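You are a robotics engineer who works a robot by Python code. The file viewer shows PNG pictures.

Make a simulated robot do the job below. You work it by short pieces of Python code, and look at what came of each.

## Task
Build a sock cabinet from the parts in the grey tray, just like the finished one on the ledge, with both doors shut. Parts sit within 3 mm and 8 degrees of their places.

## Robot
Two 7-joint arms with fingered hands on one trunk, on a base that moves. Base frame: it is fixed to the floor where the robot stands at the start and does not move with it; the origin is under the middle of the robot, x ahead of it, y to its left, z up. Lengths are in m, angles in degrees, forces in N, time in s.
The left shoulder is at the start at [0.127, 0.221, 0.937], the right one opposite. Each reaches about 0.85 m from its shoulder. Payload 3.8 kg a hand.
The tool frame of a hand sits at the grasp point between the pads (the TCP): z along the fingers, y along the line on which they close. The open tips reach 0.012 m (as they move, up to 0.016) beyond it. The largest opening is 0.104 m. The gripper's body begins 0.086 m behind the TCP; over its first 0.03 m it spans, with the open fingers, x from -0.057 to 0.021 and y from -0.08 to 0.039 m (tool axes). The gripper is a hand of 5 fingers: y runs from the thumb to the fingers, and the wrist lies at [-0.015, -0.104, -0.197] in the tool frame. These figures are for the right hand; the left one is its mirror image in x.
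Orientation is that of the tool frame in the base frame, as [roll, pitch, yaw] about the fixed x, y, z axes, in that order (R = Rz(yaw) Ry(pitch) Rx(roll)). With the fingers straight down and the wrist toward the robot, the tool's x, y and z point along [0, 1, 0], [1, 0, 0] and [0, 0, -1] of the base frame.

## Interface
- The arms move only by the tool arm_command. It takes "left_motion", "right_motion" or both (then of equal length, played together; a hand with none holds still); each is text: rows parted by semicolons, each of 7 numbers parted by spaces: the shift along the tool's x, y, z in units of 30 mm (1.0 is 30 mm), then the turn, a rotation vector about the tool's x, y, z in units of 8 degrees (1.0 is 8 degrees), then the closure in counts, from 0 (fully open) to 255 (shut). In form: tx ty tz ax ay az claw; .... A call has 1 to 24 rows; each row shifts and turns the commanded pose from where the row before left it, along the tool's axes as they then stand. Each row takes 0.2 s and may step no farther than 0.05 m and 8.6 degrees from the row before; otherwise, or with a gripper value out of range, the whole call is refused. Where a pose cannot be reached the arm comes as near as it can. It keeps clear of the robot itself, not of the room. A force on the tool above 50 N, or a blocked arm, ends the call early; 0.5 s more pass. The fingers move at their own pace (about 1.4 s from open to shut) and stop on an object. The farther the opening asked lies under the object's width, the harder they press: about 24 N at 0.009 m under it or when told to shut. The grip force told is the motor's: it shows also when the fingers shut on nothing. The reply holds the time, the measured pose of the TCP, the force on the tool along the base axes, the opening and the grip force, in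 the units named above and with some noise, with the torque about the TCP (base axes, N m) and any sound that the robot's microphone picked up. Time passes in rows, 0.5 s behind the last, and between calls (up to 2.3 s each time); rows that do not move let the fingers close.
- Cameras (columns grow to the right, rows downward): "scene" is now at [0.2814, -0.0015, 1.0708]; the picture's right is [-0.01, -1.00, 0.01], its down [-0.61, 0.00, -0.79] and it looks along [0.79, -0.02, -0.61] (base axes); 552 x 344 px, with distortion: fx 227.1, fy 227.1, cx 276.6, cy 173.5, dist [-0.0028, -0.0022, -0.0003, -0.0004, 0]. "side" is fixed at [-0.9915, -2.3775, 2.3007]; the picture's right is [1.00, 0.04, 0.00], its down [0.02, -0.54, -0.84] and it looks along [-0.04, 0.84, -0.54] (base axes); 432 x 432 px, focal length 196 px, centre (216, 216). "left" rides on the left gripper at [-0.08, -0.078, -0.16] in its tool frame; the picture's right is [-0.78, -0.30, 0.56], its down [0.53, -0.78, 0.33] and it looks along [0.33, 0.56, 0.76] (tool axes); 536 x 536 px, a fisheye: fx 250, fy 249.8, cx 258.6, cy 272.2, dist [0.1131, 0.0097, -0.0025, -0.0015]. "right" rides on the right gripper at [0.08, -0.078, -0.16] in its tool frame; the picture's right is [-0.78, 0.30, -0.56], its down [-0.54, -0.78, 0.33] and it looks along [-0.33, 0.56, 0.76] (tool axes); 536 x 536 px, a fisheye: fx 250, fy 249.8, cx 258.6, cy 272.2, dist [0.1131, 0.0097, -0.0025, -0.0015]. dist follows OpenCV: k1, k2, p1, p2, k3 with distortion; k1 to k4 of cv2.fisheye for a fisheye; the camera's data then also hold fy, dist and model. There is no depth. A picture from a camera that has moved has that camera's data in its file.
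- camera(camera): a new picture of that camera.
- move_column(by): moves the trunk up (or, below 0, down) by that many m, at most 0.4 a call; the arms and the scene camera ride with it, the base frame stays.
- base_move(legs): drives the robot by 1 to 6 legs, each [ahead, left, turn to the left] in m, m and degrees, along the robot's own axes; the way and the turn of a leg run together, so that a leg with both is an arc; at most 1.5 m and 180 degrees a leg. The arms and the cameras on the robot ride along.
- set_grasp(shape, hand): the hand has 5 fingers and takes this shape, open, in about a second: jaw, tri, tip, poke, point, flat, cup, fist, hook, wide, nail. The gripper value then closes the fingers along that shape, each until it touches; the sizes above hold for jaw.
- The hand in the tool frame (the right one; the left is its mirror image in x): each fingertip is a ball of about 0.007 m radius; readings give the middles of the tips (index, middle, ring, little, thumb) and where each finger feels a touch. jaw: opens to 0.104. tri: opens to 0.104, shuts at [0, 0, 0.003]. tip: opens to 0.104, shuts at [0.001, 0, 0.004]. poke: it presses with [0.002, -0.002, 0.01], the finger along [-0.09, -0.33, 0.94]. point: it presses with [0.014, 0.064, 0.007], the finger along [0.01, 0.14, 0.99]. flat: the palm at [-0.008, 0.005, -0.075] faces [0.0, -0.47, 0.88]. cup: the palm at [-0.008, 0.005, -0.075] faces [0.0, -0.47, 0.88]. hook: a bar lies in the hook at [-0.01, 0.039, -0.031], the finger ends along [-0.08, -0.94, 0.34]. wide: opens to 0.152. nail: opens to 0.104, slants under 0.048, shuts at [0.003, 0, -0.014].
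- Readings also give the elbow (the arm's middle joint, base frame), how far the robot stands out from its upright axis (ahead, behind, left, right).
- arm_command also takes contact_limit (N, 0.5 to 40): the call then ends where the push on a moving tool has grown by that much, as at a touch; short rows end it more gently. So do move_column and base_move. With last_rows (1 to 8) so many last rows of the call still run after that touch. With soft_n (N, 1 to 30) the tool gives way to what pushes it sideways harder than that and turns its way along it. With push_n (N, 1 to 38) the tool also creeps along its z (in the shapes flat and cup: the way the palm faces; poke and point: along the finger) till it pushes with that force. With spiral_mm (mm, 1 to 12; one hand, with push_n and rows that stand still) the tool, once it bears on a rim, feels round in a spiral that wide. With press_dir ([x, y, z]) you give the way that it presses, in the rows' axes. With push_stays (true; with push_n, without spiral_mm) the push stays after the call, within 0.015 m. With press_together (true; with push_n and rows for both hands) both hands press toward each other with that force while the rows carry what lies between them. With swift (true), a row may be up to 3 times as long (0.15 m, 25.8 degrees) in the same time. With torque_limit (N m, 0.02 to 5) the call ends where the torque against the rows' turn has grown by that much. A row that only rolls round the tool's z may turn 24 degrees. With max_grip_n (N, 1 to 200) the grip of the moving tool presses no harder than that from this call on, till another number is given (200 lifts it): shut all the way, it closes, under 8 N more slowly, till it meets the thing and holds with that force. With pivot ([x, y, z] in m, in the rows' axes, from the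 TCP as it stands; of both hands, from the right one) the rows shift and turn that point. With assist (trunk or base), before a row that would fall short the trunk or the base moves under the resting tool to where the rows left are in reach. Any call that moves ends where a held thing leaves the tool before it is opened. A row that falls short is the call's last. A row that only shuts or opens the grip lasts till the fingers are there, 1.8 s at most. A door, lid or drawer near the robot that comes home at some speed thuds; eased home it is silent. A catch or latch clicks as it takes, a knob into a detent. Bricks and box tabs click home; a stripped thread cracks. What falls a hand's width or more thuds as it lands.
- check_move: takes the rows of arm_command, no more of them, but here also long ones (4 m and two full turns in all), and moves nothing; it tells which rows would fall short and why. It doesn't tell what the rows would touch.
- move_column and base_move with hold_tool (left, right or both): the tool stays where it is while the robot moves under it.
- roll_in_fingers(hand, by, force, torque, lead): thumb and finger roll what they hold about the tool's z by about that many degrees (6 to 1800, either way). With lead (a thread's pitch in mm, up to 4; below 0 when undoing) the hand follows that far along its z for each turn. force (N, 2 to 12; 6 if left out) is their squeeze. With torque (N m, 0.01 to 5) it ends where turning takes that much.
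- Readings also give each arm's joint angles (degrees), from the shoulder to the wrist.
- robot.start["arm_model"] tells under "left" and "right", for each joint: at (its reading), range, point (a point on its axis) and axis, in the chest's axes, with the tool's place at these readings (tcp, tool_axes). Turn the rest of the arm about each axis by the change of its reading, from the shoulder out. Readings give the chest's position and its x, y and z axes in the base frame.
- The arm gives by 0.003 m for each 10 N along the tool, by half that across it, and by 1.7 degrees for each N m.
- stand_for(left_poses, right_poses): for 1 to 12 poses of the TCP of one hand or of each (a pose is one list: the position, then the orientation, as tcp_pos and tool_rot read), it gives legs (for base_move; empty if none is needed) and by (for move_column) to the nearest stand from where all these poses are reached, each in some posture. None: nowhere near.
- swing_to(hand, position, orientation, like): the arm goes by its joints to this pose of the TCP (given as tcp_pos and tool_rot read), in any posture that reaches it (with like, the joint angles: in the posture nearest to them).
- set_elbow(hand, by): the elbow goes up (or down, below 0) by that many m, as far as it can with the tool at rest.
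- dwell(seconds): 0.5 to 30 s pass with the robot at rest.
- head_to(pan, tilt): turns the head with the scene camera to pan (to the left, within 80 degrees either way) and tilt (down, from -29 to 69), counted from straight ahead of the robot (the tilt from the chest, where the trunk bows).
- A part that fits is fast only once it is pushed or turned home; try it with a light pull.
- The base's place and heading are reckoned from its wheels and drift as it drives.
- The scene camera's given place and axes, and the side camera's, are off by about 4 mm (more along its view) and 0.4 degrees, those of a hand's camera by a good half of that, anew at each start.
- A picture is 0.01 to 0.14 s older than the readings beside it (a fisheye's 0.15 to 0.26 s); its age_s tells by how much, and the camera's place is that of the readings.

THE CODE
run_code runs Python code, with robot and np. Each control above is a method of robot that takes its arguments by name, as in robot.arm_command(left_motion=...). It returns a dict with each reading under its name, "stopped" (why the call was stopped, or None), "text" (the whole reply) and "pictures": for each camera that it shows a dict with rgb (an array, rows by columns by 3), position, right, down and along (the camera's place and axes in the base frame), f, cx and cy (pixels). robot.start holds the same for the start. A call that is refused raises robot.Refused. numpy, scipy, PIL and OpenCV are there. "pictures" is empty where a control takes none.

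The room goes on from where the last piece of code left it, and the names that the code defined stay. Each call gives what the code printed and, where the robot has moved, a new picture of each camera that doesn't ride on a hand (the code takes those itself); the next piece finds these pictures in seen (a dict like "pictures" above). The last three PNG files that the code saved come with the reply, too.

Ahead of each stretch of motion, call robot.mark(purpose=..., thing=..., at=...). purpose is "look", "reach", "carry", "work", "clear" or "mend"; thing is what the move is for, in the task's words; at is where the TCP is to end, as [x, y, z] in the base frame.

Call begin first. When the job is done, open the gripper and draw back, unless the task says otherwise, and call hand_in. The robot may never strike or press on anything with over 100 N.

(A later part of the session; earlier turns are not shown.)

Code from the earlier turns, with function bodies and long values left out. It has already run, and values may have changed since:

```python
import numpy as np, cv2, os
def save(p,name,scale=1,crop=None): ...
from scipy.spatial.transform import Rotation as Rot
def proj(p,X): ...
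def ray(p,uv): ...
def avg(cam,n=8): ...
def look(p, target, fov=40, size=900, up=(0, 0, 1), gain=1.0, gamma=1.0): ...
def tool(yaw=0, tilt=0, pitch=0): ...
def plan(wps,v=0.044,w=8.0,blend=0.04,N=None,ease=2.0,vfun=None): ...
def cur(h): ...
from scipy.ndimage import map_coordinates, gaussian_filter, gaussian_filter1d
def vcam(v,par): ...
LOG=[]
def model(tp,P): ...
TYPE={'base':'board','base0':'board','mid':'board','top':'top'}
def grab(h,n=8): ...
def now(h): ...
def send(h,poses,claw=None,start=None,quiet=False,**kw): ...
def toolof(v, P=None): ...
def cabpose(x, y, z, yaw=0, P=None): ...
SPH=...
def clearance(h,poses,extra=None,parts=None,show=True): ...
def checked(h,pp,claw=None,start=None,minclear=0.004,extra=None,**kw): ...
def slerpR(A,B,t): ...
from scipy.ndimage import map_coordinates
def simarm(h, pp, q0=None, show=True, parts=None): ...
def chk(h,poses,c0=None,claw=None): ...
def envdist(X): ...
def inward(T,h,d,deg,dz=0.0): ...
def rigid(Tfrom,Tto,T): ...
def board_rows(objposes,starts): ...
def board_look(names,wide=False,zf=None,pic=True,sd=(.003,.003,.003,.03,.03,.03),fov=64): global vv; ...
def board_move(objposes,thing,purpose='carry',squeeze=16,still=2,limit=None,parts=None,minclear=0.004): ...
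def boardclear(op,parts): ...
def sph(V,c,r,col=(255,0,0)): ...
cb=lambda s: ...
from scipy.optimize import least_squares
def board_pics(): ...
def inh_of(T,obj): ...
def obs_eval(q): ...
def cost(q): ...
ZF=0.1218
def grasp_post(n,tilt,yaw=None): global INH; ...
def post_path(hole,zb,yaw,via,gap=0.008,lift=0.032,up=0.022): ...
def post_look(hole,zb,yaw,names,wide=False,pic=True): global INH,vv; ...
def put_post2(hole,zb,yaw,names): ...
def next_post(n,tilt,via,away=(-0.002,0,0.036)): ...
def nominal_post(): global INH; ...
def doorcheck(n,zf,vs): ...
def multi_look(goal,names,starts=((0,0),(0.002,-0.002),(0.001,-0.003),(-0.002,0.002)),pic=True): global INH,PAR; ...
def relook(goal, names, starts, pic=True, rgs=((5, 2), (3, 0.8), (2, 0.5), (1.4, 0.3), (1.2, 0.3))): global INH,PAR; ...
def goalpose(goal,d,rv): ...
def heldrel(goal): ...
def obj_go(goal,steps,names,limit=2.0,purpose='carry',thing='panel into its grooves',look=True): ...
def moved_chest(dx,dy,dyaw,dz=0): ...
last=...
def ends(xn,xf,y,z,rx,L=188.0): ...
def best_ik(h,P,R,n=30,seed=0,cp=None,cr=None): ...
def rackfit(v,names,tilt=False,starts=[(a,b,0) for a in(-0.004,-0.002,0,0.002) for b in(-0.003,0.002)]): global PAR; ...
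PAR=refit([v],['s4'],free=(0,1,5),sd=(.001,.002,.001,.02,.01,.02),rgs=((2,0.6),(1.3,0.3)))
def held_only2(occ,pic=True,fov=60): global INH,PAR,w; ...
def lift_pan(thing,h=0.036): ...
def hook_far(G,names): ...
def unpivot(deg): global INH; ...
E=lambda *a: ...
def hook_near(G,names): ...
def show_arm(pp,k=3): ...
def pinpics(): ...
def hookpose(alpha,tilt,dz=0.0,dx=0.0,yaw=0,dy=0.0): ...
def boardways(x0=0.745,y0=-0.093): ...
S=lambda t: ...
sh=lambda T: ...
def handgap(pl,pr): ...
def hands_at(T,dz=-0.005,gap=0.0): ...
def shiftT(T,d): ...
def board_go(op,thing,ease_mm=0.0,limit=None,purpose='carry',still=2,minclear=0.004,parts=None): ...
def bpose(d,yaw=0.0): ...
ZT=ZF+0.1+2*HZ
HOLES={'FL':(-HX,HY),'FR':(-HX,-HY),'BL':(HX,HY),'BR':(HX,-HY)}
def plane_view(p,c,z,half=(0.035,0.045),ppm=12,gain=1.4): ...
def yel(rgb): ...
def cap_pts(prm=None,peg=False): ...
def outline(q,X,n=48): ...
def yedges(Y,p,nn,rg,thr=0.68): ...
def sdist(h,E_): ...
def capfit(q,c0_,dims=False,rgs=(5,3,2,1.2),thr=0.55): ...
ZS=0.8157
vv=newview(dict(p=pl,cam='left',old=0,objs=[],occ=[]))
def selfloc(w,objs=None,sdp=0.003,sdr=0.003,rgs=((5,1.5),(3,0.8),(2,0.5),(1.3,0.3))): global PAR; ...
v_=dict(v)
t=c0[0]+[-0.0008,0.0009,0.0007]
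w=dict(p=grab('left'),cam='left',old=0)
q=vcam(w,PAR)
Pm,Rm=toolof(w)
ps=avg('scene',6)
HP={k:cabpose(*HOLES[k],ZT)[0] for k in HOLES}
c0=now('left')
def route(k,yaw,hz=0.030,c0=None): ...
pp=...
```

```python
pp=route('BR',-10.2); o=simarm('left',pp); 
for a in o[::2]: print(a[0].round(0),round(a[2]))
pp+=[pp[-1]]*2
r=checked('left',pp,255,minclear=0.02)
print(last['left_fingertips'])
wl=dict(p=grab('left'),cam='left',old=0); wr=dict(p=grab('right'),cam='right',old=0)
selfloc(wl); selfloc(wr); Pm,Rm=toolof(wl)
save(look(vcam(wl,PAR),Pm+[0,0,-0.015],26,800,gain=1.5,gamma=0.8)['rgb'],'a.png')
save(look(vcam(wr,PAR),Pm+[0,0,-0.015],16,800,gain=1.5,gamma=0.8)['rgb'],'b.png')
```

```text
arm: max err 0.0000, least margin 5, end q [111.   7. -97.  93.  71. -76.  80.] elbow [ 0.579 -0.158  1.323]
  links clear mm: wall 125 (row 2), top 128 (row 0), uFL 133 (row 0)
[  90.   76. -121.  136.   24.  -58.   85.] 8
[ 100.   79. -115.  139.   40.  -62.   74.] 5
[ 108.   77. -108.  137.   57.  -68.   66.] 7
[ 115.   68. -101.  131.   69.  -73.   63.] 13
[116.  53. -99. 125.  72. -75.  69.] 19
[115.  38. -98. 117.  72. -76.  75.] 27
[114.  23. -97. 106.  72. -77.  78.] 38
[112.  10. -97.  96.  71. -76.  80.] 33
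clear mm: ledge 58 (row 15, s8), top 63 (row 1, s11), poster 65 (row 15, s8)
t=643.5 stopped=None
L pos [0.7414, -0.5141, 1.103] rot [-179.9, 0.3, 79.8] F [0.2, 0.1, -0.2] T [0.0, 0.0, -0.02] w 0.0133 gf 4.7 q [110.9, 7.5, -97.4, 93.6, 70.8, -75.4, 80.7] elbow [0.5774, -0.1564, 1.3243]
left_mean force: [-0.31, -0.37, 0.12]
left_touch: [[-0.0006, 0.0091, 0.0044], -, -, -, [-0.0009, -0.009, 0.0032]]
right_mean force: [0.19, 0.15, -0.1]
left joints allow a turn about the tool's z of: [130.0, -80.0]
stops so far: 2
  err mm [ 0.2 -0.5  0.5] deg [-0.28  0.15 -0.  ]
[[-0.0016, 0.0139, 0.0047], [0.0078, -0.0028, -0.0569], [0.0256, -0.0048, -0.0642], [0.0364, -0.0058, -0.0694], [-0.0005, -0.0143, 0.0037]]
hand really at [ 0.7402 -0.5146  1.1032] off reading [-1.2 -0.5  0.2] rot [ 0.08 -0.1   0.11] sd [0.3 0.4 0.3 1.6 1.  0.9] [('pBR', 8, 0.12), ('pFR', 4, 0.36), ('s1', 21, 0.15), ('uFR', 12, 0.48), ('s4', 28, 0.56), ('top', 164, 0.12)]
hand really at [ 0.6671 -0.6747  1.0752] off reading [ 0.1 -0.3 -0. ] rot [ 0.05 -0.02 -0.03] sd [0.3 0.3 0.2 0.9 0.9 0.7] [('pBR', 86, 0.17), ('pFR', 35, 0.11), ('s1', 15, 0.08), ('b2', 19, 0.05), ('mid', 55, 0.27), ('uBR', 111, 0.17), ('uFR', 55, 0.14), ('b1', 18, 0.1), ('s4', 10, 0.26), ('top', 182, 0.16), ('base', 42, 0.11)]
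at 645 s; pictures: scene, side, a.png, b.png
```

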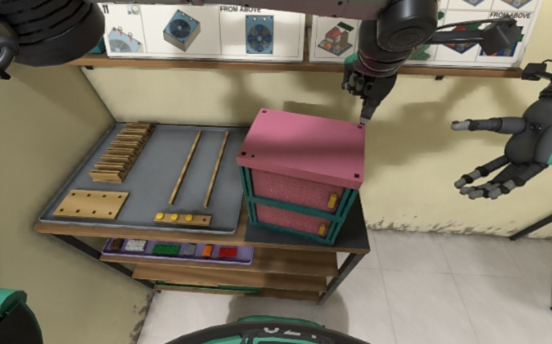

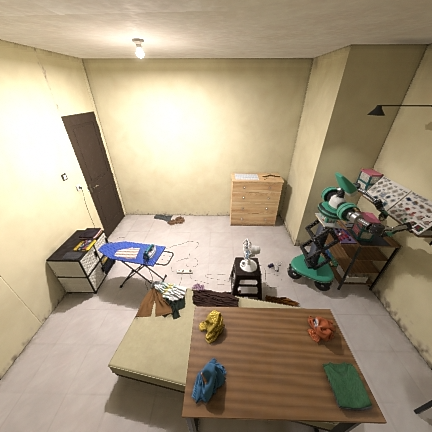

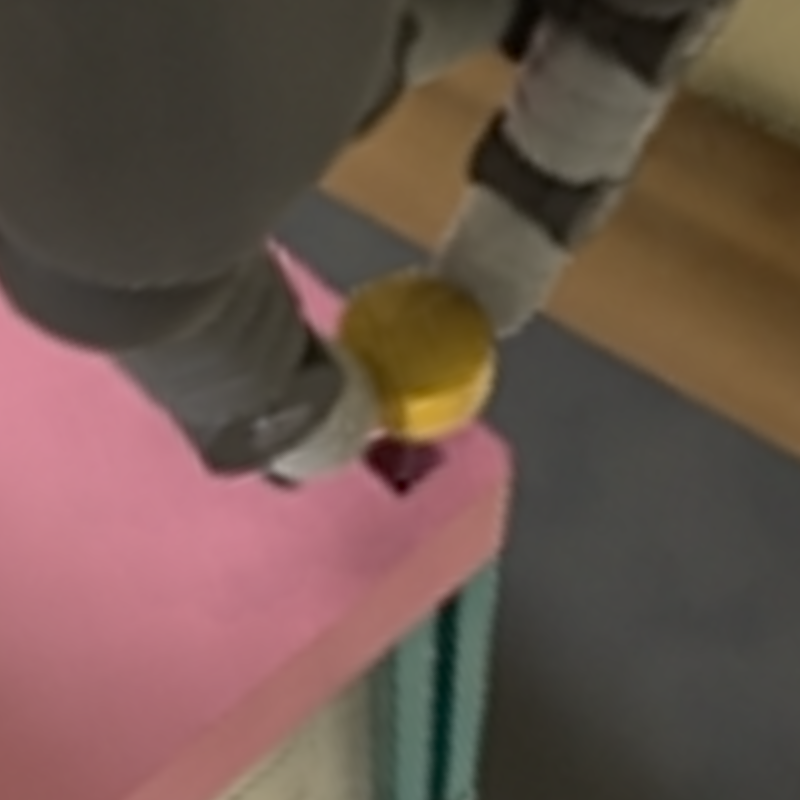

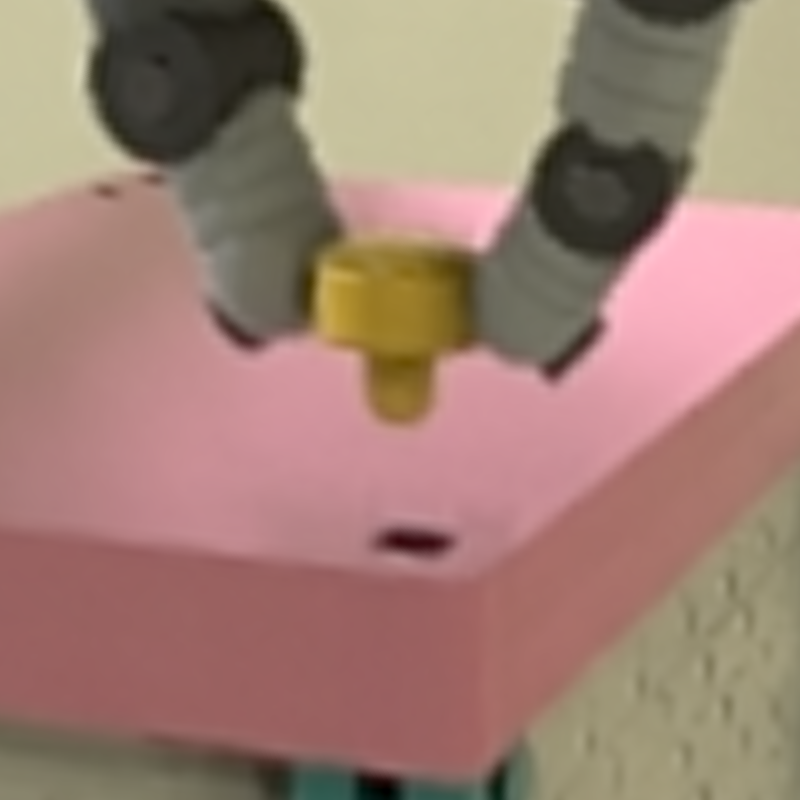

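```python
def ringp(r_,z,n=72):
    t=np.linspace(0,2*np.pi,n,endpoint=False); return np.stack([r_*np.cos(t),r_*np.sin(t),np.full(n,z)],1)
def capmodel(d):
    r,h,L,rp=d
    head=np.vstack([ringp(r-0.0005,0),ringp(r,0.0005),ringp(r,h-0.0008),ringp(r-0.0008,h)])
    peg=np.vstack([ringp(rp,0),ringp(rp,-L+0.002),ringp(rp-0.0012,-L)])
    return head,peg
CAPD=np.array([0.009,0.009,0.010,0.004])
def inside(h,u): return sdist(h,u)<0
def capedges(q,c,R,d,rg,tips,thr=0.5):
    Y=yel(q['rgb']); H,G=[X@R.T+c for X in capmodel(d)]; out=[]
    ph,nh,hh=outline(q,H,60); pg,ng,hg=outline(q,G,40)
    for k,(p,nn,other) in enumerate(((ph,nh,hg),(pg,ng,hh))):
        ok=sdist(other,p)>1.0
        for t,rr in tips:
            u=proj(q,t[None])[0]; s=np.linalg.norm(proj(q,(t+q['right']*rr)[None])[0]-u); ok&=np.linalg.norm(p-u,axis=1)>s
        out.append(yedges(Y,p[ok],nn[ok],rg,thr)[0] if ok.any() else np.zeros((0,2)))
    return out
def capfit3(qs,c,tips,d=None,dims=False,R0=np.eye(3),rgs=(3,2,1.3),sdt=0.1,sdz=0.003,thr=0.5):
    d=CAPD if d is None else d; x=np.r_[c,0,0,d]; x0=x.copy(); sd=np.r_[.004,.004,sdz,sdt,sdt,[0.002 if dims else 1e-5]*4]
    Rof=lambda x: Rot.from_rotvec([x[3],x[4],0]).as_matrix()@R0
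    for rg in rgs:
        E=[capedges(q,x[:3],Rof(x),x[5:],rg,tips,thr) for q in qs]
        def f(x):
            M=[X@Rof(x).T+x[:3] for X in capmodel(x[5:])]
            return np.concatenate([sdist(outline(q,X)[2],e)/0.3 for q,ee in zip(qs,E) for X,e in zip(M,ee) if len(e)]+[(x-x0)/sd])
        s=least_squares(f,x,loss='cauchy',x_scale=np.r_[[.001]*3,.02,.02,[.001]*4]); x=s.x
    return x,Rof(x),E
def capshow(q,x,R,E,tg,fov,size=700,holes=()):
    V=look(q,tg,fov,size,gain=1.5,gamma=0.8)
    for X in capmodel(x[5:]):
        for u in outline(V,X@R.T+x[:3],40)[0]: cv2.circle(V['rgb'],tuple((u*16).astype(int)),20,(255,0,0),-1,cv2.LINE_AA,4)
    for e in E:
        if len(e):
            for u in proj(V,q['position']+ray(q,e)): cv2.circle(V['rgb'],tuple((u*16).astype(int)),24,(0,255,0),-1,cv2.LINE_AA,4)
    for k in holes:
        c,Rb=cabpose(*HOLES[k],ZT); X=np.array([[a,b,0] for a,b in((1,1),(1,-1),(-1,-1),(-1,1))])*0.0043@Rb.T+c
        cv2.polylines(V['rgb'],[(proj(V,X)*16).astype(np.int32)],True,(0,200,255),1,cv2.LINE_AA,4)
    return V['rgb']
def tipsof(Pm,Rm):
    f=np.array(last['left_fingertips']); return [(Pm+Rm@f[0],0.0072),(Pm+Rm@f[4],0.0075),(Pm+Rm@(f[4]+[0,-0.003,-0.008]),0.009),(Pm+Rm@(f[4]+[0,-0.007,-0.018]),0.011)]
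ql,qr=vcam(wl,PAR),vcam(wr,PAR); tips=tipsof(Pm,Rm)
x,Rc,E=capfit3([ql,qr],Pm+[0,0,-0.009],tips,dims=True)
print(x[:3],np.degrees(x[3:5]),x[5:]*1000,'in hand',Rm.T@(x[:3]-Pm)*1000,'hole',HP['BR'])
tg=Pm+[0,0,-0.015]
save(np.hstack([capshow(ql,x,Rc,E[0],tg,16,holes=['BR']),capshow(qr,x,Rc,E[1],tg,10,holes=['BR'])]),'a.png')
```

```text
[ 0.7406 -0.5168  1.0953] [3.4651 0.793 ] [7.3982 8.2349 9.9787 3.4114] in hand [-2.0156  0.788   7.8392] hole [ 0.7412 -0.5136  1.0725]
at 645 s; pictures: a.png
```

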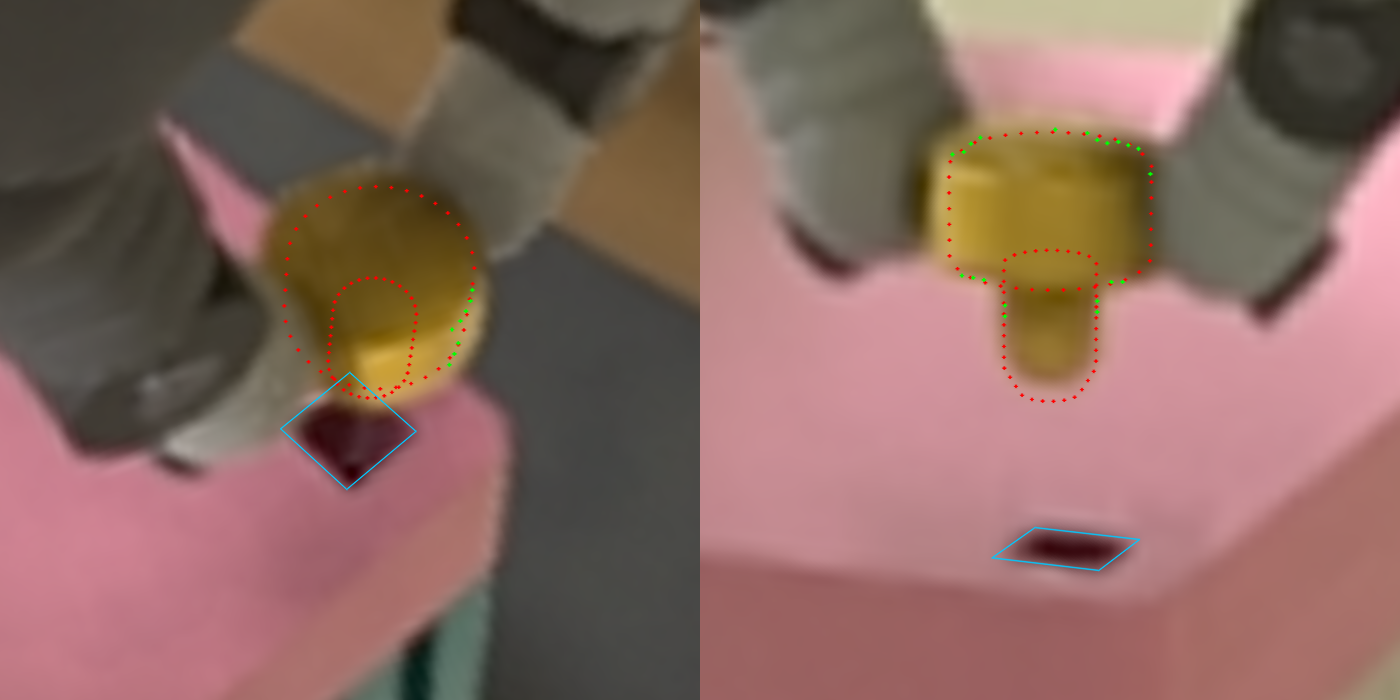

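```python
def cedges(rgb,p,nn,rg,thr=0.35):
    s=np.arange(-rg-2,rg+2.01,0.1); A=np.asarray(rgb,np.float32)
    pr=np.stack([map_coordinates(A[...,c],[p[:,1,None]+nn[:,1,None]*s,p[:,0,None]+nn[:,0,None]*s],order=3,mode='nearest') for c in range(3)],-1)
    pr=gaussian_filter1d(pr,3,axis=1); g=np.linalg.norm(np.gradient(pr,axis=1),axis=2)[:,20:-20]; j=g.argmax(1); k=np.arange(len(p)); Y=yel(pr)
    ok=(j>0)&(j<g.shape[1]-1)&(g[k,j]>1.0)&(Y[k,j+20-18]>thr)&(Y[k,j+20-18]-Y[k,j+20+18]>0.2)
    return p[ok]+nn[ok]*s[20:-20][j[ok]][:,None],ok
def capedges(q,c,R,d,rg,tips,thr=0.35):
    H,G=[X@R.T+c for X in capmodel(d)]; out=[]
    ph,nh,hh=outline(q,H,60); pg,ng,hg=outline(q,G,40)
    for k,(p,nn,other) in enumerate(((ph,nh,hg),(pg,ng,hh))):
        ok=sdist(other,p)>1.2
        for t,rr in tips:
            u=proj(q,t[None])[0]; s=np.linalg.norm(proj(q,(t+q['right']*rr)[None])[0]-u); ok&=np.linalg.norm(p-u,axis=1)>s
        out.append(cedges(q['rgb'],p[ok],nn[ok],rg,0.3)[0] if ok.any() else np.zeros((0,2)))
    return out
def capmodel(d):
    r,h,L,rp=d
    head=np.vstack([ringp(r-0.0005,0),ringp(r,0.0005),ringp(r,h-0.0008),ringp(r-0.0008,h)])
    peg=np.vstack([ringp(rp,0),ringp(rp,-L+0.002),ringp(rp-0.0016,-L)])
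    return head,peg
x,Rc,E=capfit3([ql,qr],Pm+[0,-0.001,-0.008],tips,d=np.array([0.009,0.008,0.009,0.0037]),dims=True)
print(x[:3],np.degrees(x[3:5]),x[5:]*1000,'in hand',Rm.T@(x[:3]-Pm)*1000,'hole',HP['BR'])
save(np.hstack([capshow(ql,x,Rc,E[0],tg,16,holes=['BR']),capshow(qr,x,Rc,E[1],tg,10,holes=['BR'])]),'a.png')
```

```text
[ 0.7405 -0.5162  1.095 ] [-2.6062  0.3129] [9.3998 8.779  8.6142 3.5665] in hand [-1.511   0.5977  8.1238] hole [ 0.7412 -0.5136  1.0725]
at 645 s; pictures: a.png
```

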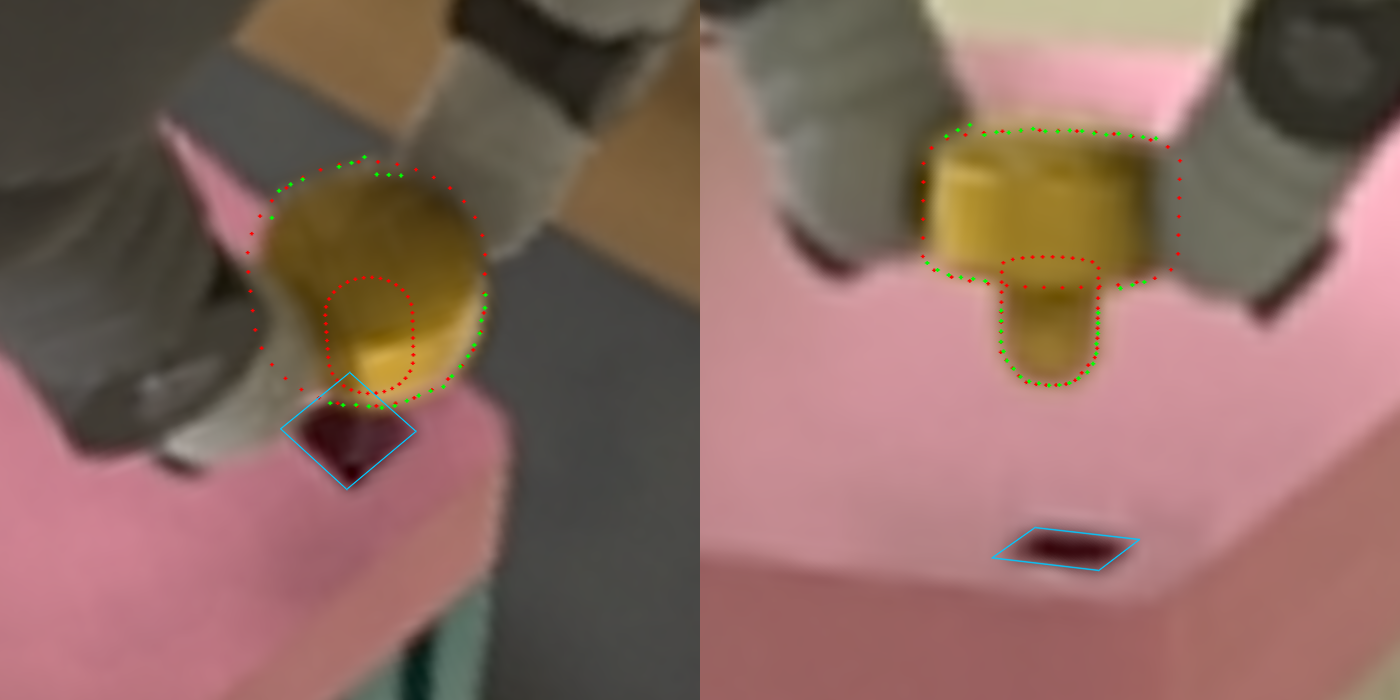

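```python
CAPD=np.array([0.0091,0.0086,0.0086,0.0036])
def measure_cap(k,inh0=None,show=True,name='a.png',tilt=0.05,scene=False):
    global wl,wr,Pm,Rm,xcap,Rcap
    wl=dict(p=grab('left'),cam='left',old=0); wr=dict(p=grab('right'),cam='right',old=0)
    selfloc(wl); selfloc(wr); Pm,Rm=toolof(wl); ql,qr=vcam(wl,PAR),vcam(wr,PAR); tips=tipsof(Pm,Rm)
    c=Pm+Rm@(np.array([-0.001,0.0003,0.008]) if inh0 is None else inh0)
    xcap,Rcap,E=capfit3([ql,qr],c,tips,sdt=tilt); H=cabpose(*HOLES[k],ZT)[0]; tip=xcap[:3]-Rcap[:,2]*CAPD[2]
    print('cap',xcap[:3],'tilt',np.degrees(xcap[3:5]).round(1),'in hand',(Rm.T@(xcap[:3]-Pm)*1000).round(1),'tip-hole mm',((tip-H)*1000).round(1),'n',[[len(e) for e in ee] for ee in E])
    tg=(xcap[:3]+H)/2; fr=np.degrees(0.058/np.linalg.norm(tg-qr['position']))
    save(np.hstack([capshow(ql,xcap,Rcap,E[0],tg,16,holes=[k]),capshow(qr,xcap,Rcap,E[1],tg,fr,holes=[k])]),name)
    return tip-H
c0=now('left'); print('cur-now',(cur('left')[0]-c0[0])*1000)
d=np.array([0.0011,0.0023,-0.012])
pp=plan([c0,(c0[0]+d*[1,1,0.5],c0[1]),(c0[0]+d,c0[1])],v=0.004,blend=0.003); pp+=[pp[-1]]*2
send('left',pp,255,start=c0,contact_limit=3)
e=measure_cap('BR')
```

```text
cur-now [-0.3652 -0.6207  0.1105]
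t=648.6 stopped=None
L pos [0.7429, -0.5127, 1.0912] rot [-179.9, 0.3, 79.9] F [-0.3, -0.4, -0.5] T [0.02, 0.03, 0.02] w 0.0147 gf 4.9 q [109.7, 7.8, -98.3, 94.0, 69.4, -74.6, 81.4] elbow [0.5788, -0.1523, 1.3217]
left_mean force: [0.11, -0.2, -0.12]
left_touch: [[-0.0014, 0.0087, 0.0045], -, -, -, [-0.001, -0.0083, 0.0024]]
right_mean force: [-0.74, 0.26, -0.13]
left joints allow a turn about the tool's z of: [130.0, -80.0]
stops so far: 2
  err mm [ 0.  -1.5  0.3] deg [-0.17  0.13  0.11]
hand really at [ 0.7419 -0.5124  1.0906] off reading [-1.   0.3 -0.6] rot [ 0.06 -0.04  0.06] sd [0.3 0.4 0.2 1.5 1.1 0.8] [('pBR', 15, 0.17), ('s1', 22, 0.22), ('uBR', 3, 0.1), ('uFR', 15, 0.54), ('s4', 28, 0.56), ('top', 158, 0.11), ('base', 5, 0.18)]
hand really at [ 0.6671 -0.6746  1.0752] off reading [-0.  -0.3 -0.1] rot [ 0.04 -0.03 -0.02] sd [0.3 0.4 0.3 0.9 0.9 0.7] [('pBR', 89, 0.18), ('pFR', 32, 0.11), ('s1', 15, 0.11), ('b2', 19, 0.06), ('mid', 54, 0.25), ('uBR', 110, 0.18), ('uFR', 54, 0.15), ('b1', 18, 0.11), ('s4', 14, 0.25), ('top', 168, 0.18), ('base', 51, 0.11)]
cap [ 0.7423 -0.5144  1.0827] tilt [-2.   1.6] in hand [-1.9  0.7  7.9] tip-hole mm [ 0.8 -1.1  1.6] n [[24, 0], [27, 17]]
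at 650 s; pictures: scene, side, a.png
```

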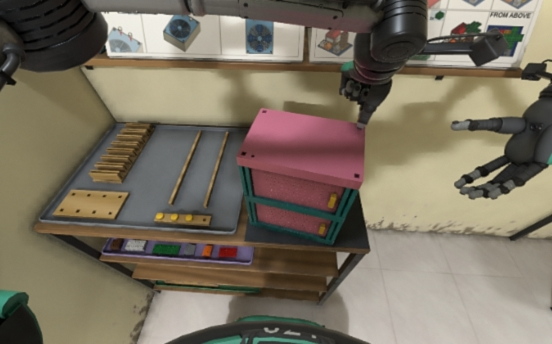

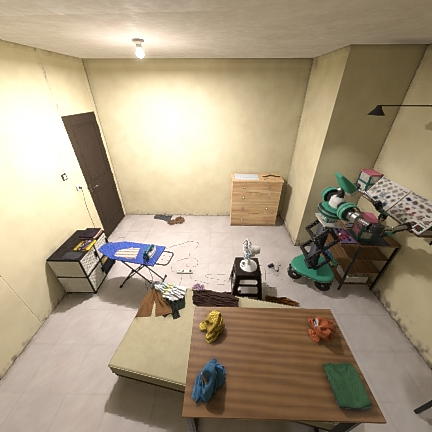

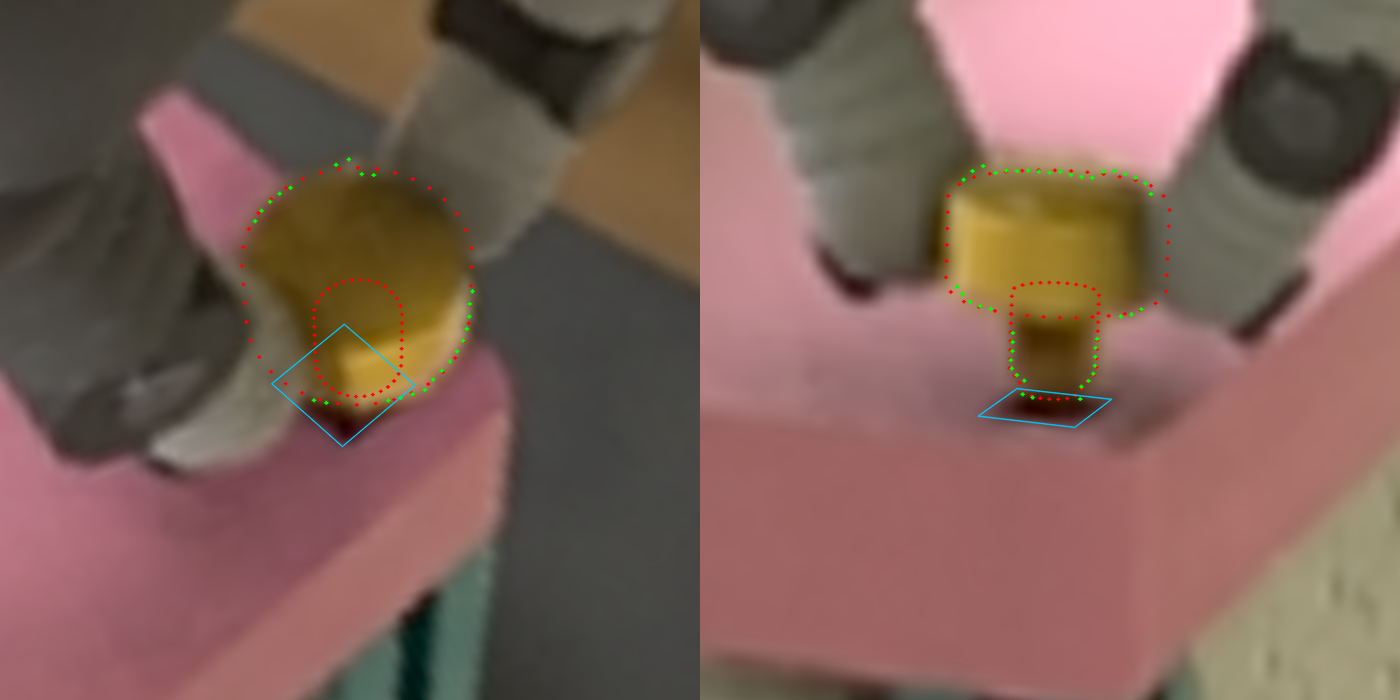

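```python
c0=now('left'); print('cur-now',(cur('left')[0]-c0[0])*1000)
pp=[(c0[0]+np.array([-0.0004,0.0004,-z]),c0[1]) for z in (0.0008,0.002,0.0035,0.005,0.0065,0.008,0.009,0.0102,0.0102,0.0102)]
send('left',pp,255,start=c0,contact_limit=3.5)
e=measure_cap('BR')
```

```text
cur-now [ 0.5915 -1.6544  0.7108]
t=654.1 stopped=stopped in row 7 (left hand): the force on the tool changed by as much as was asked; the commanded pose now lies on the row's line, as far along as the tool got
L pos [0.7405, -0.5126, 1.0847] rot [-179.8, 0.3, 79.8] F [0.5, -0.8, 0.5] T [0.01, 0.0, -0.01] w 0.0132 gf 6.8 q [109.0, 7.8, -98.6, 94.3, 68.6, -74.4, 81.9] elbow [0.5815, -0.1573, 1.3153]
left_touch: [[-0.0012, 0.0089, 0.0042], -, -, -, [-0.0022, -0.0107, 0.0049]]
left joints allow a turn about the tool's z of: [130.0, -80.0]
stops so far: 2
stopped in row 7 (left hand): the force on the tool changed by as much as was asked; the commanded pose now lies on the row's line, as far along as the tool got
  err mm [-1.4 -2.   4.4] deg [-0.15  0.19  0.01]
hand really at [ 0.7412 -0.5126  1.084 ] off reading [ 0.7  0.  -0.7] rot [ 0.06 -0.09  0.1 ] sd [0.3 0.4 0.3 1.6 1.1 0.9] [('pBR', 10, 0.04), ('s1', 22, 0.15), ('uFR', 10, 0.66), ('s4', 28, 0.54), ('top', 147, 0.14)]
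hand really at [ 0.6671 -0.6746  1.0754] off reading [ 0.1 -0.3  0.1] rot [ 0.02 -0.02 -0.02] sd [0.3 0.4 0.3 1.  0.9 0.7] [('pBR', 87, 0.19), ('pFR', 36, 0.12), ('s1', 16, 0.12), ('b2', 19, 0.07), ('mid', 55, 0.27), ('uBR', 103, 0.2), ('uFR', 59, 0.16), ('b1', 18, 0.08), ('s4', 14, 0.24), ('top', 160, 0.18), ('base', 48, 0.1)]
cap [ 0.7402 -0.515   1.0761] tilt [-3.7  1.5] in hand [-2.6 -0.6  7.9] tip-hole mm [-1.3 -1.9 -5. ] n [[25, 0], [29, 1]]
at 655 s; pictures: scene, side, a.png
```

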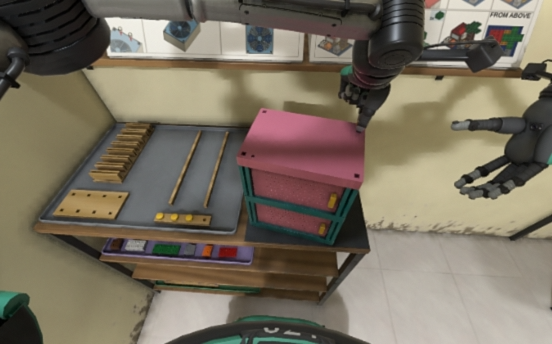

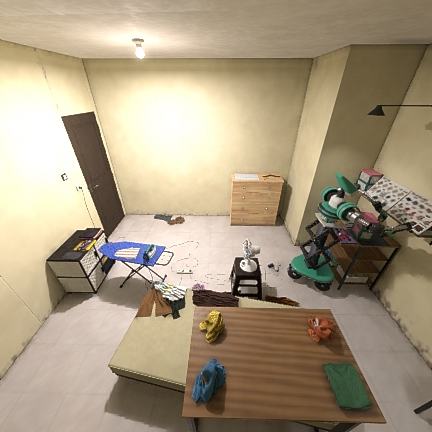

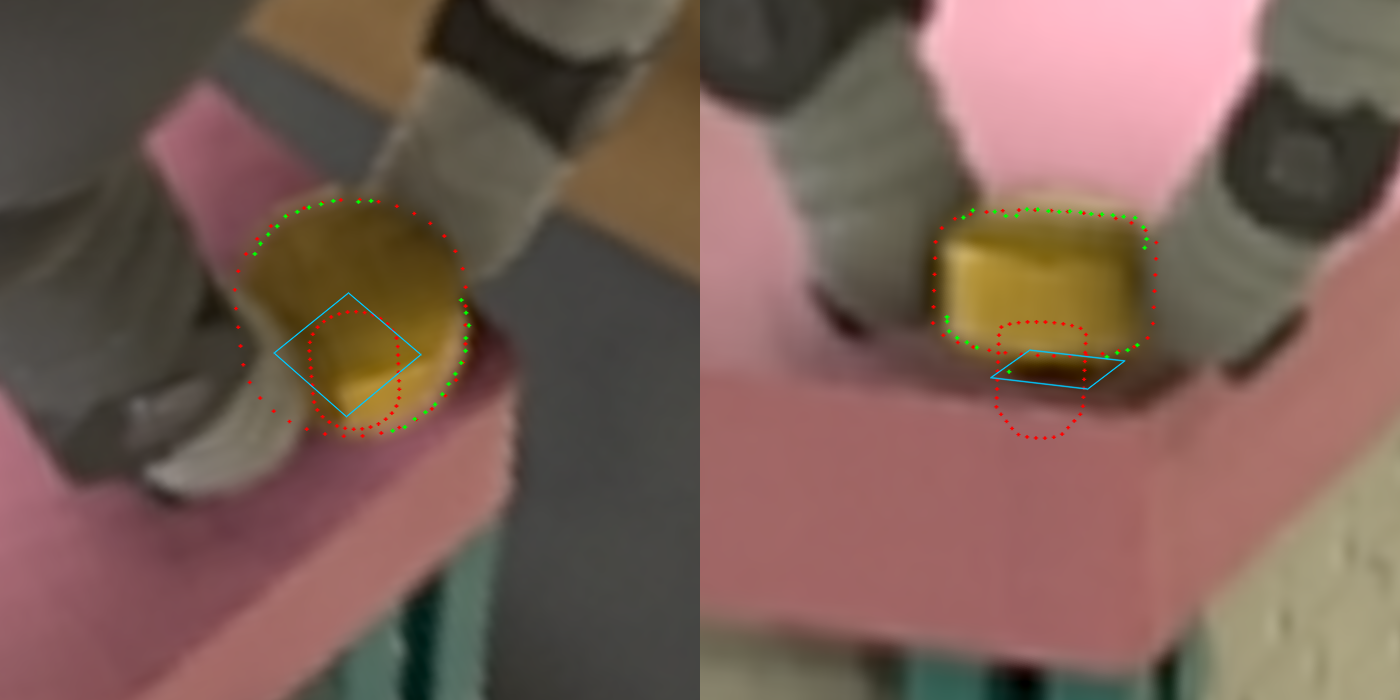

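```python
robot.mark(purpose='clear',thing='first cap',at=[0.741,-0.512,1.10])
c0=now('left'); print('cur-now',(cur('left')[0]-c0[0])*1000)
zs=[0.0005,0.001,0.002,0.006,0.012,0.016,0.016,0.016]
pp=[(c0[0]+np.array([0,0,z]),c0[1]) for z in zs]
send('left',pp,[200,190,185,185,185,185,185,185],start=c0)
def seated(k,name='a.png'):
    global wl,wr,Pm,Rm,xcap,Rcap
    wl=dict(p=grab('left'),cam='left',old=0); wr=dict(p=grab('right'),cam='right',old=0)
    selfloc(wl); selfloc(wr); Pm,Rm=toolof(wl); ql,qr=vcam(wl,PAR),vcam(wr,PAR); tips=tipsof(Pm,Rm); H=cabpose(*HOLES[k],ZT)[0]
    xcap,Rcap,E=capfit3([ql,qr],H+[0,0,0.001],tips,d=CAPD*[1,1,0.05,1],sdt=0.03)
    print(k,'cap-hole mm',((xcap[:3]-H)*1000).round(1),'tilt',np.degrees(xcap[3:5]).round(1),'n',[[len(e) for e in ee] for ee in E])
    tg=H+[0,0,0.005]; fr=np.degrees(0.058/np.linalg.norm(tg-qr['position']))
    save(np.hstack([capshow(ql,xcap,Rcap,E[0],tg,16,holes=[k]),capshow(qr,xcap,Rcap,E[1],tg,fr,holes=[k])]),name)
seated('BR')
```

```text
cur-now [-1.1099 -1.2273 -0.5456]
t=658.1 stopped=None
L pos [0.7412, -0.5122, 1.1] rot [-179.9, 0.3, 79.8] F [-0.6, 0.4, -0.7] T [0.0, 0.0, 0.0] w 0.029 gf 0.0 q [110.1, 7.9, -97.1, 93.8, 70.0, -75.6, 80.6] elbow [0.5783, -0.1559, 1.3216]
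left_mean force: [-0.17, -0.11, 0.22]
right_mean force: [0.21, -0.17, -0.41]
left joints allow a turn about the tool's z of: [130.0, -80.0]
stops so far: 2
  err mm [-0.4 -0.8 -1.2] deg [-0.16  0.08 -0.  ]
hand really at [ 0.7414 -0.5128  1.1005] off reading [ 0.2 -0.6  0.5] rot [ 0.09 -0.06  0.14] sd [0.3 0.4 0.3 1.6 1.1 0.9] [('pBR', 14, 0.08), ('s1', 21, 0.2), ('uBR', 3, 0.09), ('uFR', 11, 0.71), ('s4', 28, 0.49), ('top', 153, 0.12)]
hand really at [ 0.6671 -0.6746  1.0753] off reading [ 0.  -0.2  0.1] rot [ 0.03 -0.01 -0.01] sd [0.3 0.4 0.3 1.  0.9 0.7] [('pBR', 87, 0.18), ('pFR', 38, 0.11), ('s1', 15, 0.08), ('b2', 19, 0.06), ('mid', 55, 0.27), ('uBR', 111, 0.2), ('uFR', 56, 0.16), ('b1', 18, 0.1), ('s4', 13, 0.24), ('top', 158, 0.19), ('base', 47, 0.1)]
BR cap-hole mm [ 0.6 -0.  -0. ] tilt [ 4.8 -0.8] n [[57, 0], [50, 0]]
at 659 s; pictures: scene, side, a.png
```

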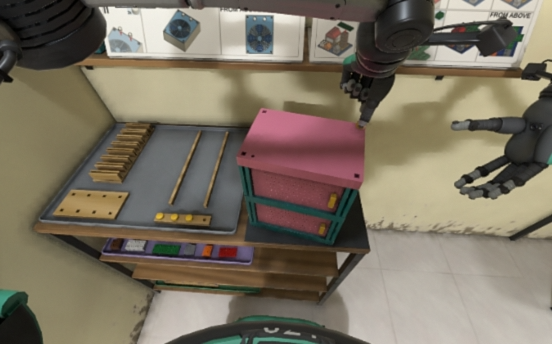

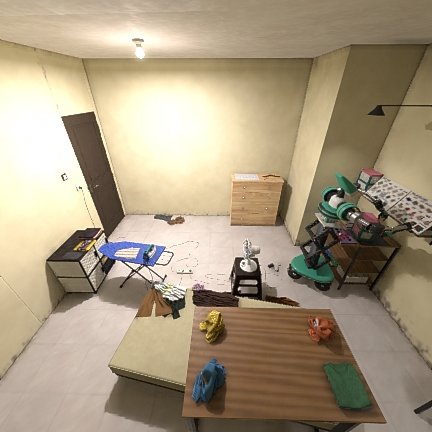

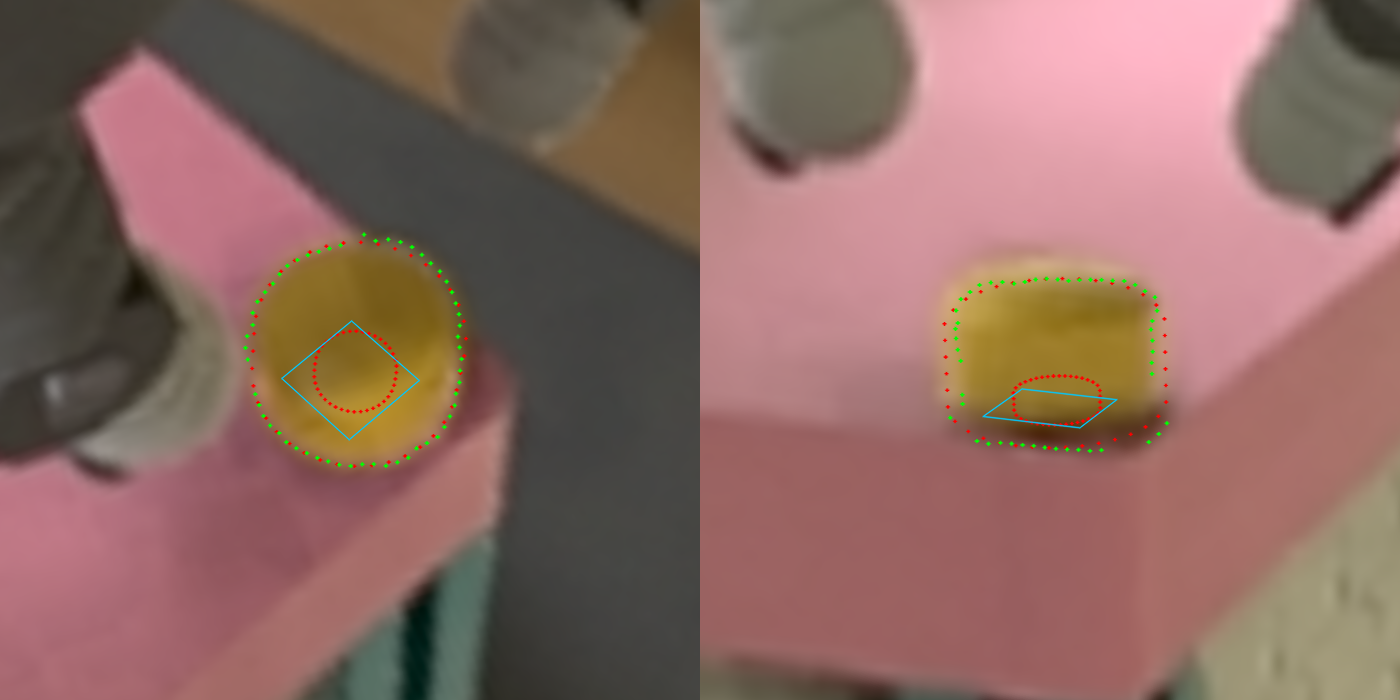

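```python
wr_before=wr; qb=vcam(wr,PAR)
def prof(q,k):
    H=cabpose(*HOLES[k],ZT)[0]; a=q['position']-H; a[2]=0; a/=np.linalg.norm(a); s=np.cross([0,0,1],a)
    zs=np.arange(-0.004,0.0161,0.0005); X=np.array([[H+a*0.009+s*u+[0,0,z] for u in np.linspace(-0.003,0.003,7)] for z in zs]); uv=proj(q,X.reshape(-1,3))
    A=np.asarray(q['rgb'],np.float32); c=np.stack([map_coordinates(A[...,i],[uv[:,1],uv[:,0]],order=3) for i in range(3)],-1).reshape(len(zs),7,3).mean(1)
    return zs,c
zs,cb=prof(qb,'BR')
robot.mark(purpose='work',thing='first cap',at=[0.7416,-0.5135,1.092])
c0=now('left'); print('cur-now',(cur('left')[0]-c0[0])*1000)
H=cabpose(*HOLES['BR'],ZT)[0]; d=np.r_[(H-Pm)[:2]+[0.0005,0.0005],0]
pp=[(c0[0]+d*f+[0,0,-z],c0[1]) for f,z in ((0.5,0),(1,0.001),(1,0.002),(1,0.004),(1,0.0055),(1,0.007),(1,0.008),(1,0.009),(1,0.010),(1,0.011),(1,0.012),(1,0.013),(1,0.014),(1,0.015))]
send('left',pp,[225]+[250]*(len(pp)-1),start=c0,contact_limit=12)
print(last['left_fingertips'])
wr=dict(p=grab('right'),cam='right',old=0); selfloc(wr); qr=vcam(wr,PAR)
zs,ca=prof(qr,'BR')
for z,a,b in zip(zs,cb,ca): print('%.1f'%(z*1000),a.round(0),b.round(0))
save(np.hstack([look(q_,H+[0,0,0.005],10,700,gain=1.5,gamma=0.8)['rgb'] for q_ in (qb,qr)]),'a.png')
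```

```text
cur-now [-1.2131 -1.6063 -1.639 ]
t=663.8 stopped=None
L pos [0.7417, -0.5115, 1.0903] rot [179.8, 0.1, 79.8] F [-1.9, 0.7, 7.5] T [0.04, 0.02, 0.07] w 0.004 gf 5.8 q [109.0, 7.8, -97.8, 93.9, 68.6, -75.2, 81.1] elbow [0.5814, -0.1565, 1.318]
left_touch: [[-0.0025, 0.0065, 0.0099], -, -, -, [0.0001, -0.007, 0.0102]]
left joints allow a turn about the tool's z of: [130.0, -80.0]
heard: snap
stops so far: 2
  err mm [-1.  -0.5  3.7] deg [-0.03 -0.3  -0.02]
[[-0.0009, 0.0073, 0.0033], [0.0093, -0.0028, -0.0512], [0.0256, -0.0068, -0.0585], [0.0355, -0.0068, -0.0658], [-0.0004, -0.0071, 0.002]]
hand really at [ 0.6658 -0.6746  1.0756] off reading [-1.7  0.2  0.7] rot [ 0.04 -0.09  0.01] sd [0.4 0.4 0.3 1.  0.9 0.7] [('pBR', 86, 0.22), ('pFR', 29, 0.08), ('s1', 15, 0.07), ('b2', 19, 0.04), ('mid', 56, 0.31), ('uBR', 114, 0.23), ('uFR', 53, 0.1), ('b1', 18, 0.07), ('s4', 12, 0.23), ('top', 169, 0.19), ('base', 31, 0.15)]
-4.0 [91. 50. 50.] [92. 51. 50.]
-3.5 [91. 50. 50.] [92. 51. 51.]
-3.0 [91. 51. 50.] [92. 51. 51.]
-2.5 [90. 51. 51.] [91. 52. 51.]
-2.0 [89. 52. 51.] [89. 51. 50.]
-1.5 [87. 52. 51.] [85. 50. 47.]
-1.0 [77. 45. 43.] [80. 47. 43.]
-0.5 [62. 34. 30.] [71. 42. 34.]
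0.0 [49. 24. 17.] [61. 35. 23.]
0.5 [44. 22. 10.] [56. 33. 15.]
1.0 [45. 25.  8.] [58. 37. 13.]
1.5 [53. 34. 11.] [62. 43. 13.]
2.0 [63. 45. 14.] [66. 47. 12.]
2.5 [72. 53. 17.] [70. 51. 12.]
3.0 [78. 59. 18.] [75. 56. 13.]
3.5 [83. 63. 18.] [81. 61. 16.]
4.0 [87. 67. 19.] [85. 64. 17.]
4.5 [90. 68. 19.] [88. 66. 18.]
5.0 [90. 68. 18.] [89. 67. 17.]
5.5 [90. 68. 18.] [90. 68. 17.]
6.0 [91. 68. 17.] [91. 68. 17.]
6.5 [91. 69. 17.] [92. 70. 18.]
7.0 [92. 69. 18.] [94. 71. 20.]
7.5 [92. 70. 18.] [92. 71. 20.]
8.0 [93. 70. 18.] [86. 66. 18.]
8.5 [93. 70. 17.] [78. 59. 14.]
9.0 [91. 68. 15.] [71. 54. 12.]
9.5 [88. 66. 14.] [67. 52. 13.]
10.0 [86. 65. 13.] [64. 51. 14.]
10.5 [86. 65. 14.] [61. 49. 15.]
11.0 [87. 67. 16.] [58. 47. 16.]
11.5 [88. 68. 19.] [56. 46. 18.]
12.0 [90. 70. 22.] [54. 45. 20.]
12.5 [94. 74. 27.] [51. 43. 22.]
13.0 [102.  81.  37.] [46. 40. 22.]
13.5 [112.  90.  50.] [42. 37. 22.]
14.0 [122.  97.  63.] [39. 36. 23.]
14.5 [126.  99.  71.] [38. 35. 24.]
15.0 [125.  93.  74.] [38. 36. 26.]
15.5 [121.  85.  74.] [39. 37. 28.]
16.0 [122.  82.  77.] [39. 38. 29.]
at 664 s; pictures: scene, side, a.png
```

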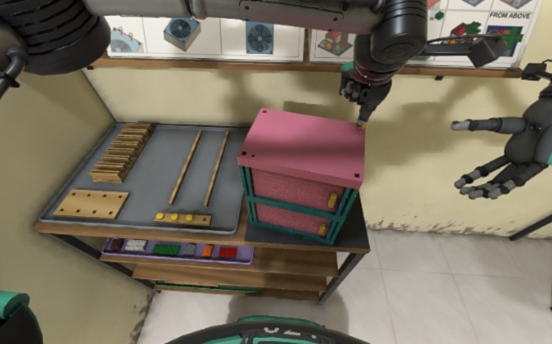

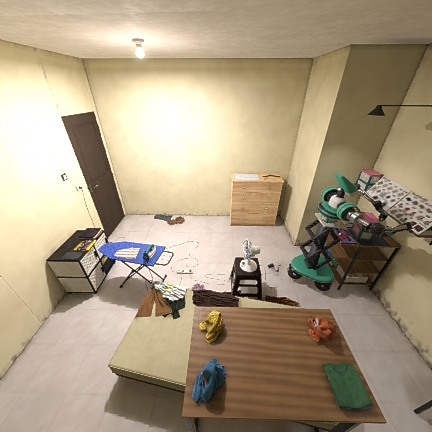

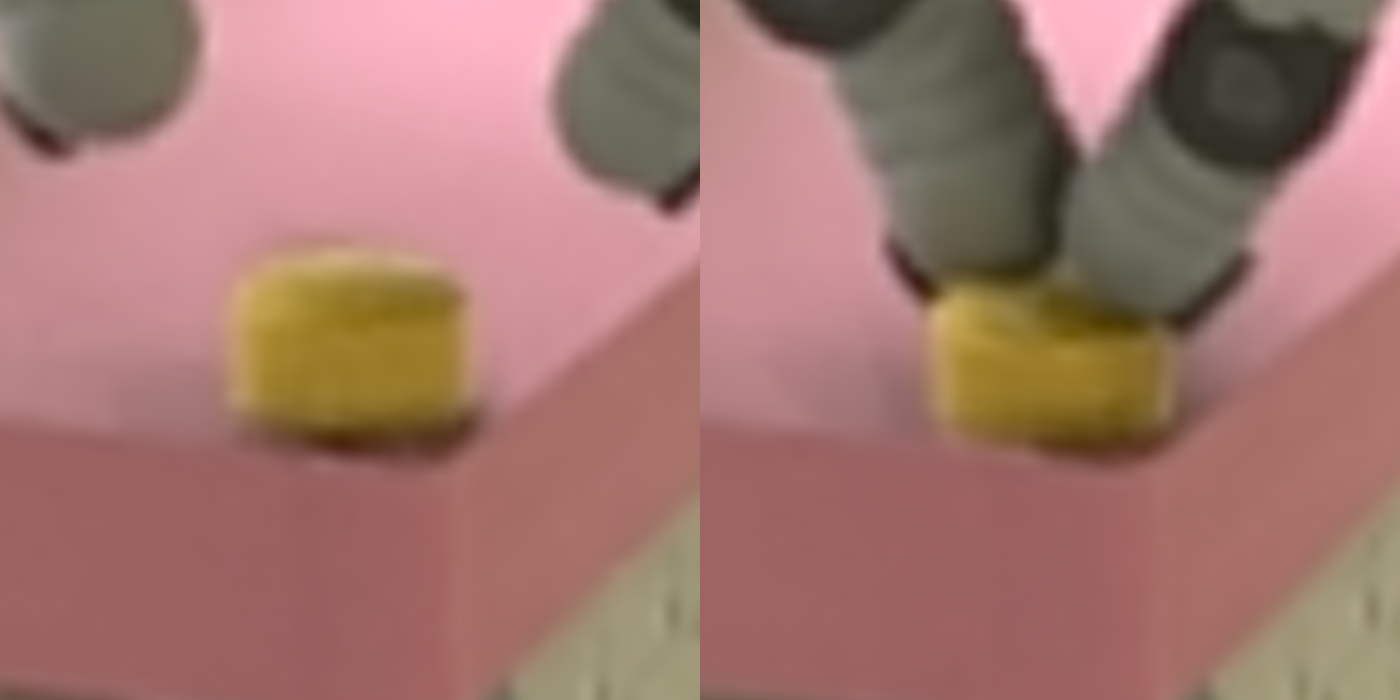

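```python
print(len(LOG))
for r in LOG:
    hs=[l for l in r['text'].split('\n') if 'heard' in l]
    if hs: print(r['time_s'],hs,'L',r['left_tcp_pos'],r['left_ft_force'],'R',r['right_tcp_pos'],r['right_ft_force'],str(r['stopped'])[:40])
print('forces >5N z')
for r in LOG:
    if abs(r['left_ft_force'][2])>4 or abs(r['right_ft_force'][2])>4: print(r['time_s'],'L',r['left_tcp_pos'],r['left_ft_force'],'R',r['right_tcp_pos'],r['right_ft_force'],str(r['stopped'])[:30])
```

```text
189
663.8 ['heard: snap'] L [0.7417, -0.5115, 1.0903] [-1.9, 0.7, 7.5] R [0.6675, -0.6748, 1.0749] [0.9, 0.0, -0.1] None
forces >5N z
290.4 L [0.7204, -0.329, 1.0049] [1.3, 4.9, 17.9] R [0.6959, -0.4817, 1.0053] [0.5, -0.6, 20.6] None
663.8 L [0.7417, -0.5115, 1.0903] [-1.9, 0.7, 7.5] R [0.6675, -0.6748, 1.0749] [0.9, 0.0, -0.1] None
at 664 s; pictures: none, as the robot has not moved
```

```python
qv=vcam(vv,PAR); q1=vcam(v_,PAR)
ims=[]
for q_,xy,z in ((qv,(-0.064,0.099),0.0),(qv,(-0.064,0.099),0.10),(q1,(-0.064,0.099),ZF)):
    c=cabpose(*xy,z)[0]; ims.append(look(q_,c,np.degrees(0.05/np.linalg.norm(c-q_['position'])),450,gain=3,gamma=0.8)['rgb'])
row1=np.hstack(ims); ims=[]
for z in (0.10,ZF,ZF+0.10):
    c=cabpose(0.064,-0.099,z)[0]; ims.append(look(qr,c,np.degrees(0.05/np.linalg.norm(c-qr['position'])),450,gain=3,gamma=0.8)['rgb'])
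save(np.vstack([row1,np.hstack(ims)]),'a.png')
print(model('post',PAR)[0] if 'post' in TYPE.values() else set(TYPE.values()))
print(PAR['half'])
```

```text
[[-0.0063 -0.0063  0.0499  0.0036  0.0036  0.0499]
 [-0.0063  0.0063  0.0499  0.0036  0.0036  0.0499]
 [ 0.0063 -0.0063  0.0499  0.0036  0.0036  0.0499]
 [ 0.0063  0.0063  0.0499  0.0036  0.0036  0.0499]
 [ 0.      0.      0.0499  0.005   0.005   0.0499]
 [ 0.      0.      0.0499  0.004   0.004   0.0589]]
[0.0754 0.1104 0.0107]
at 664 s; pictures: a.png
```

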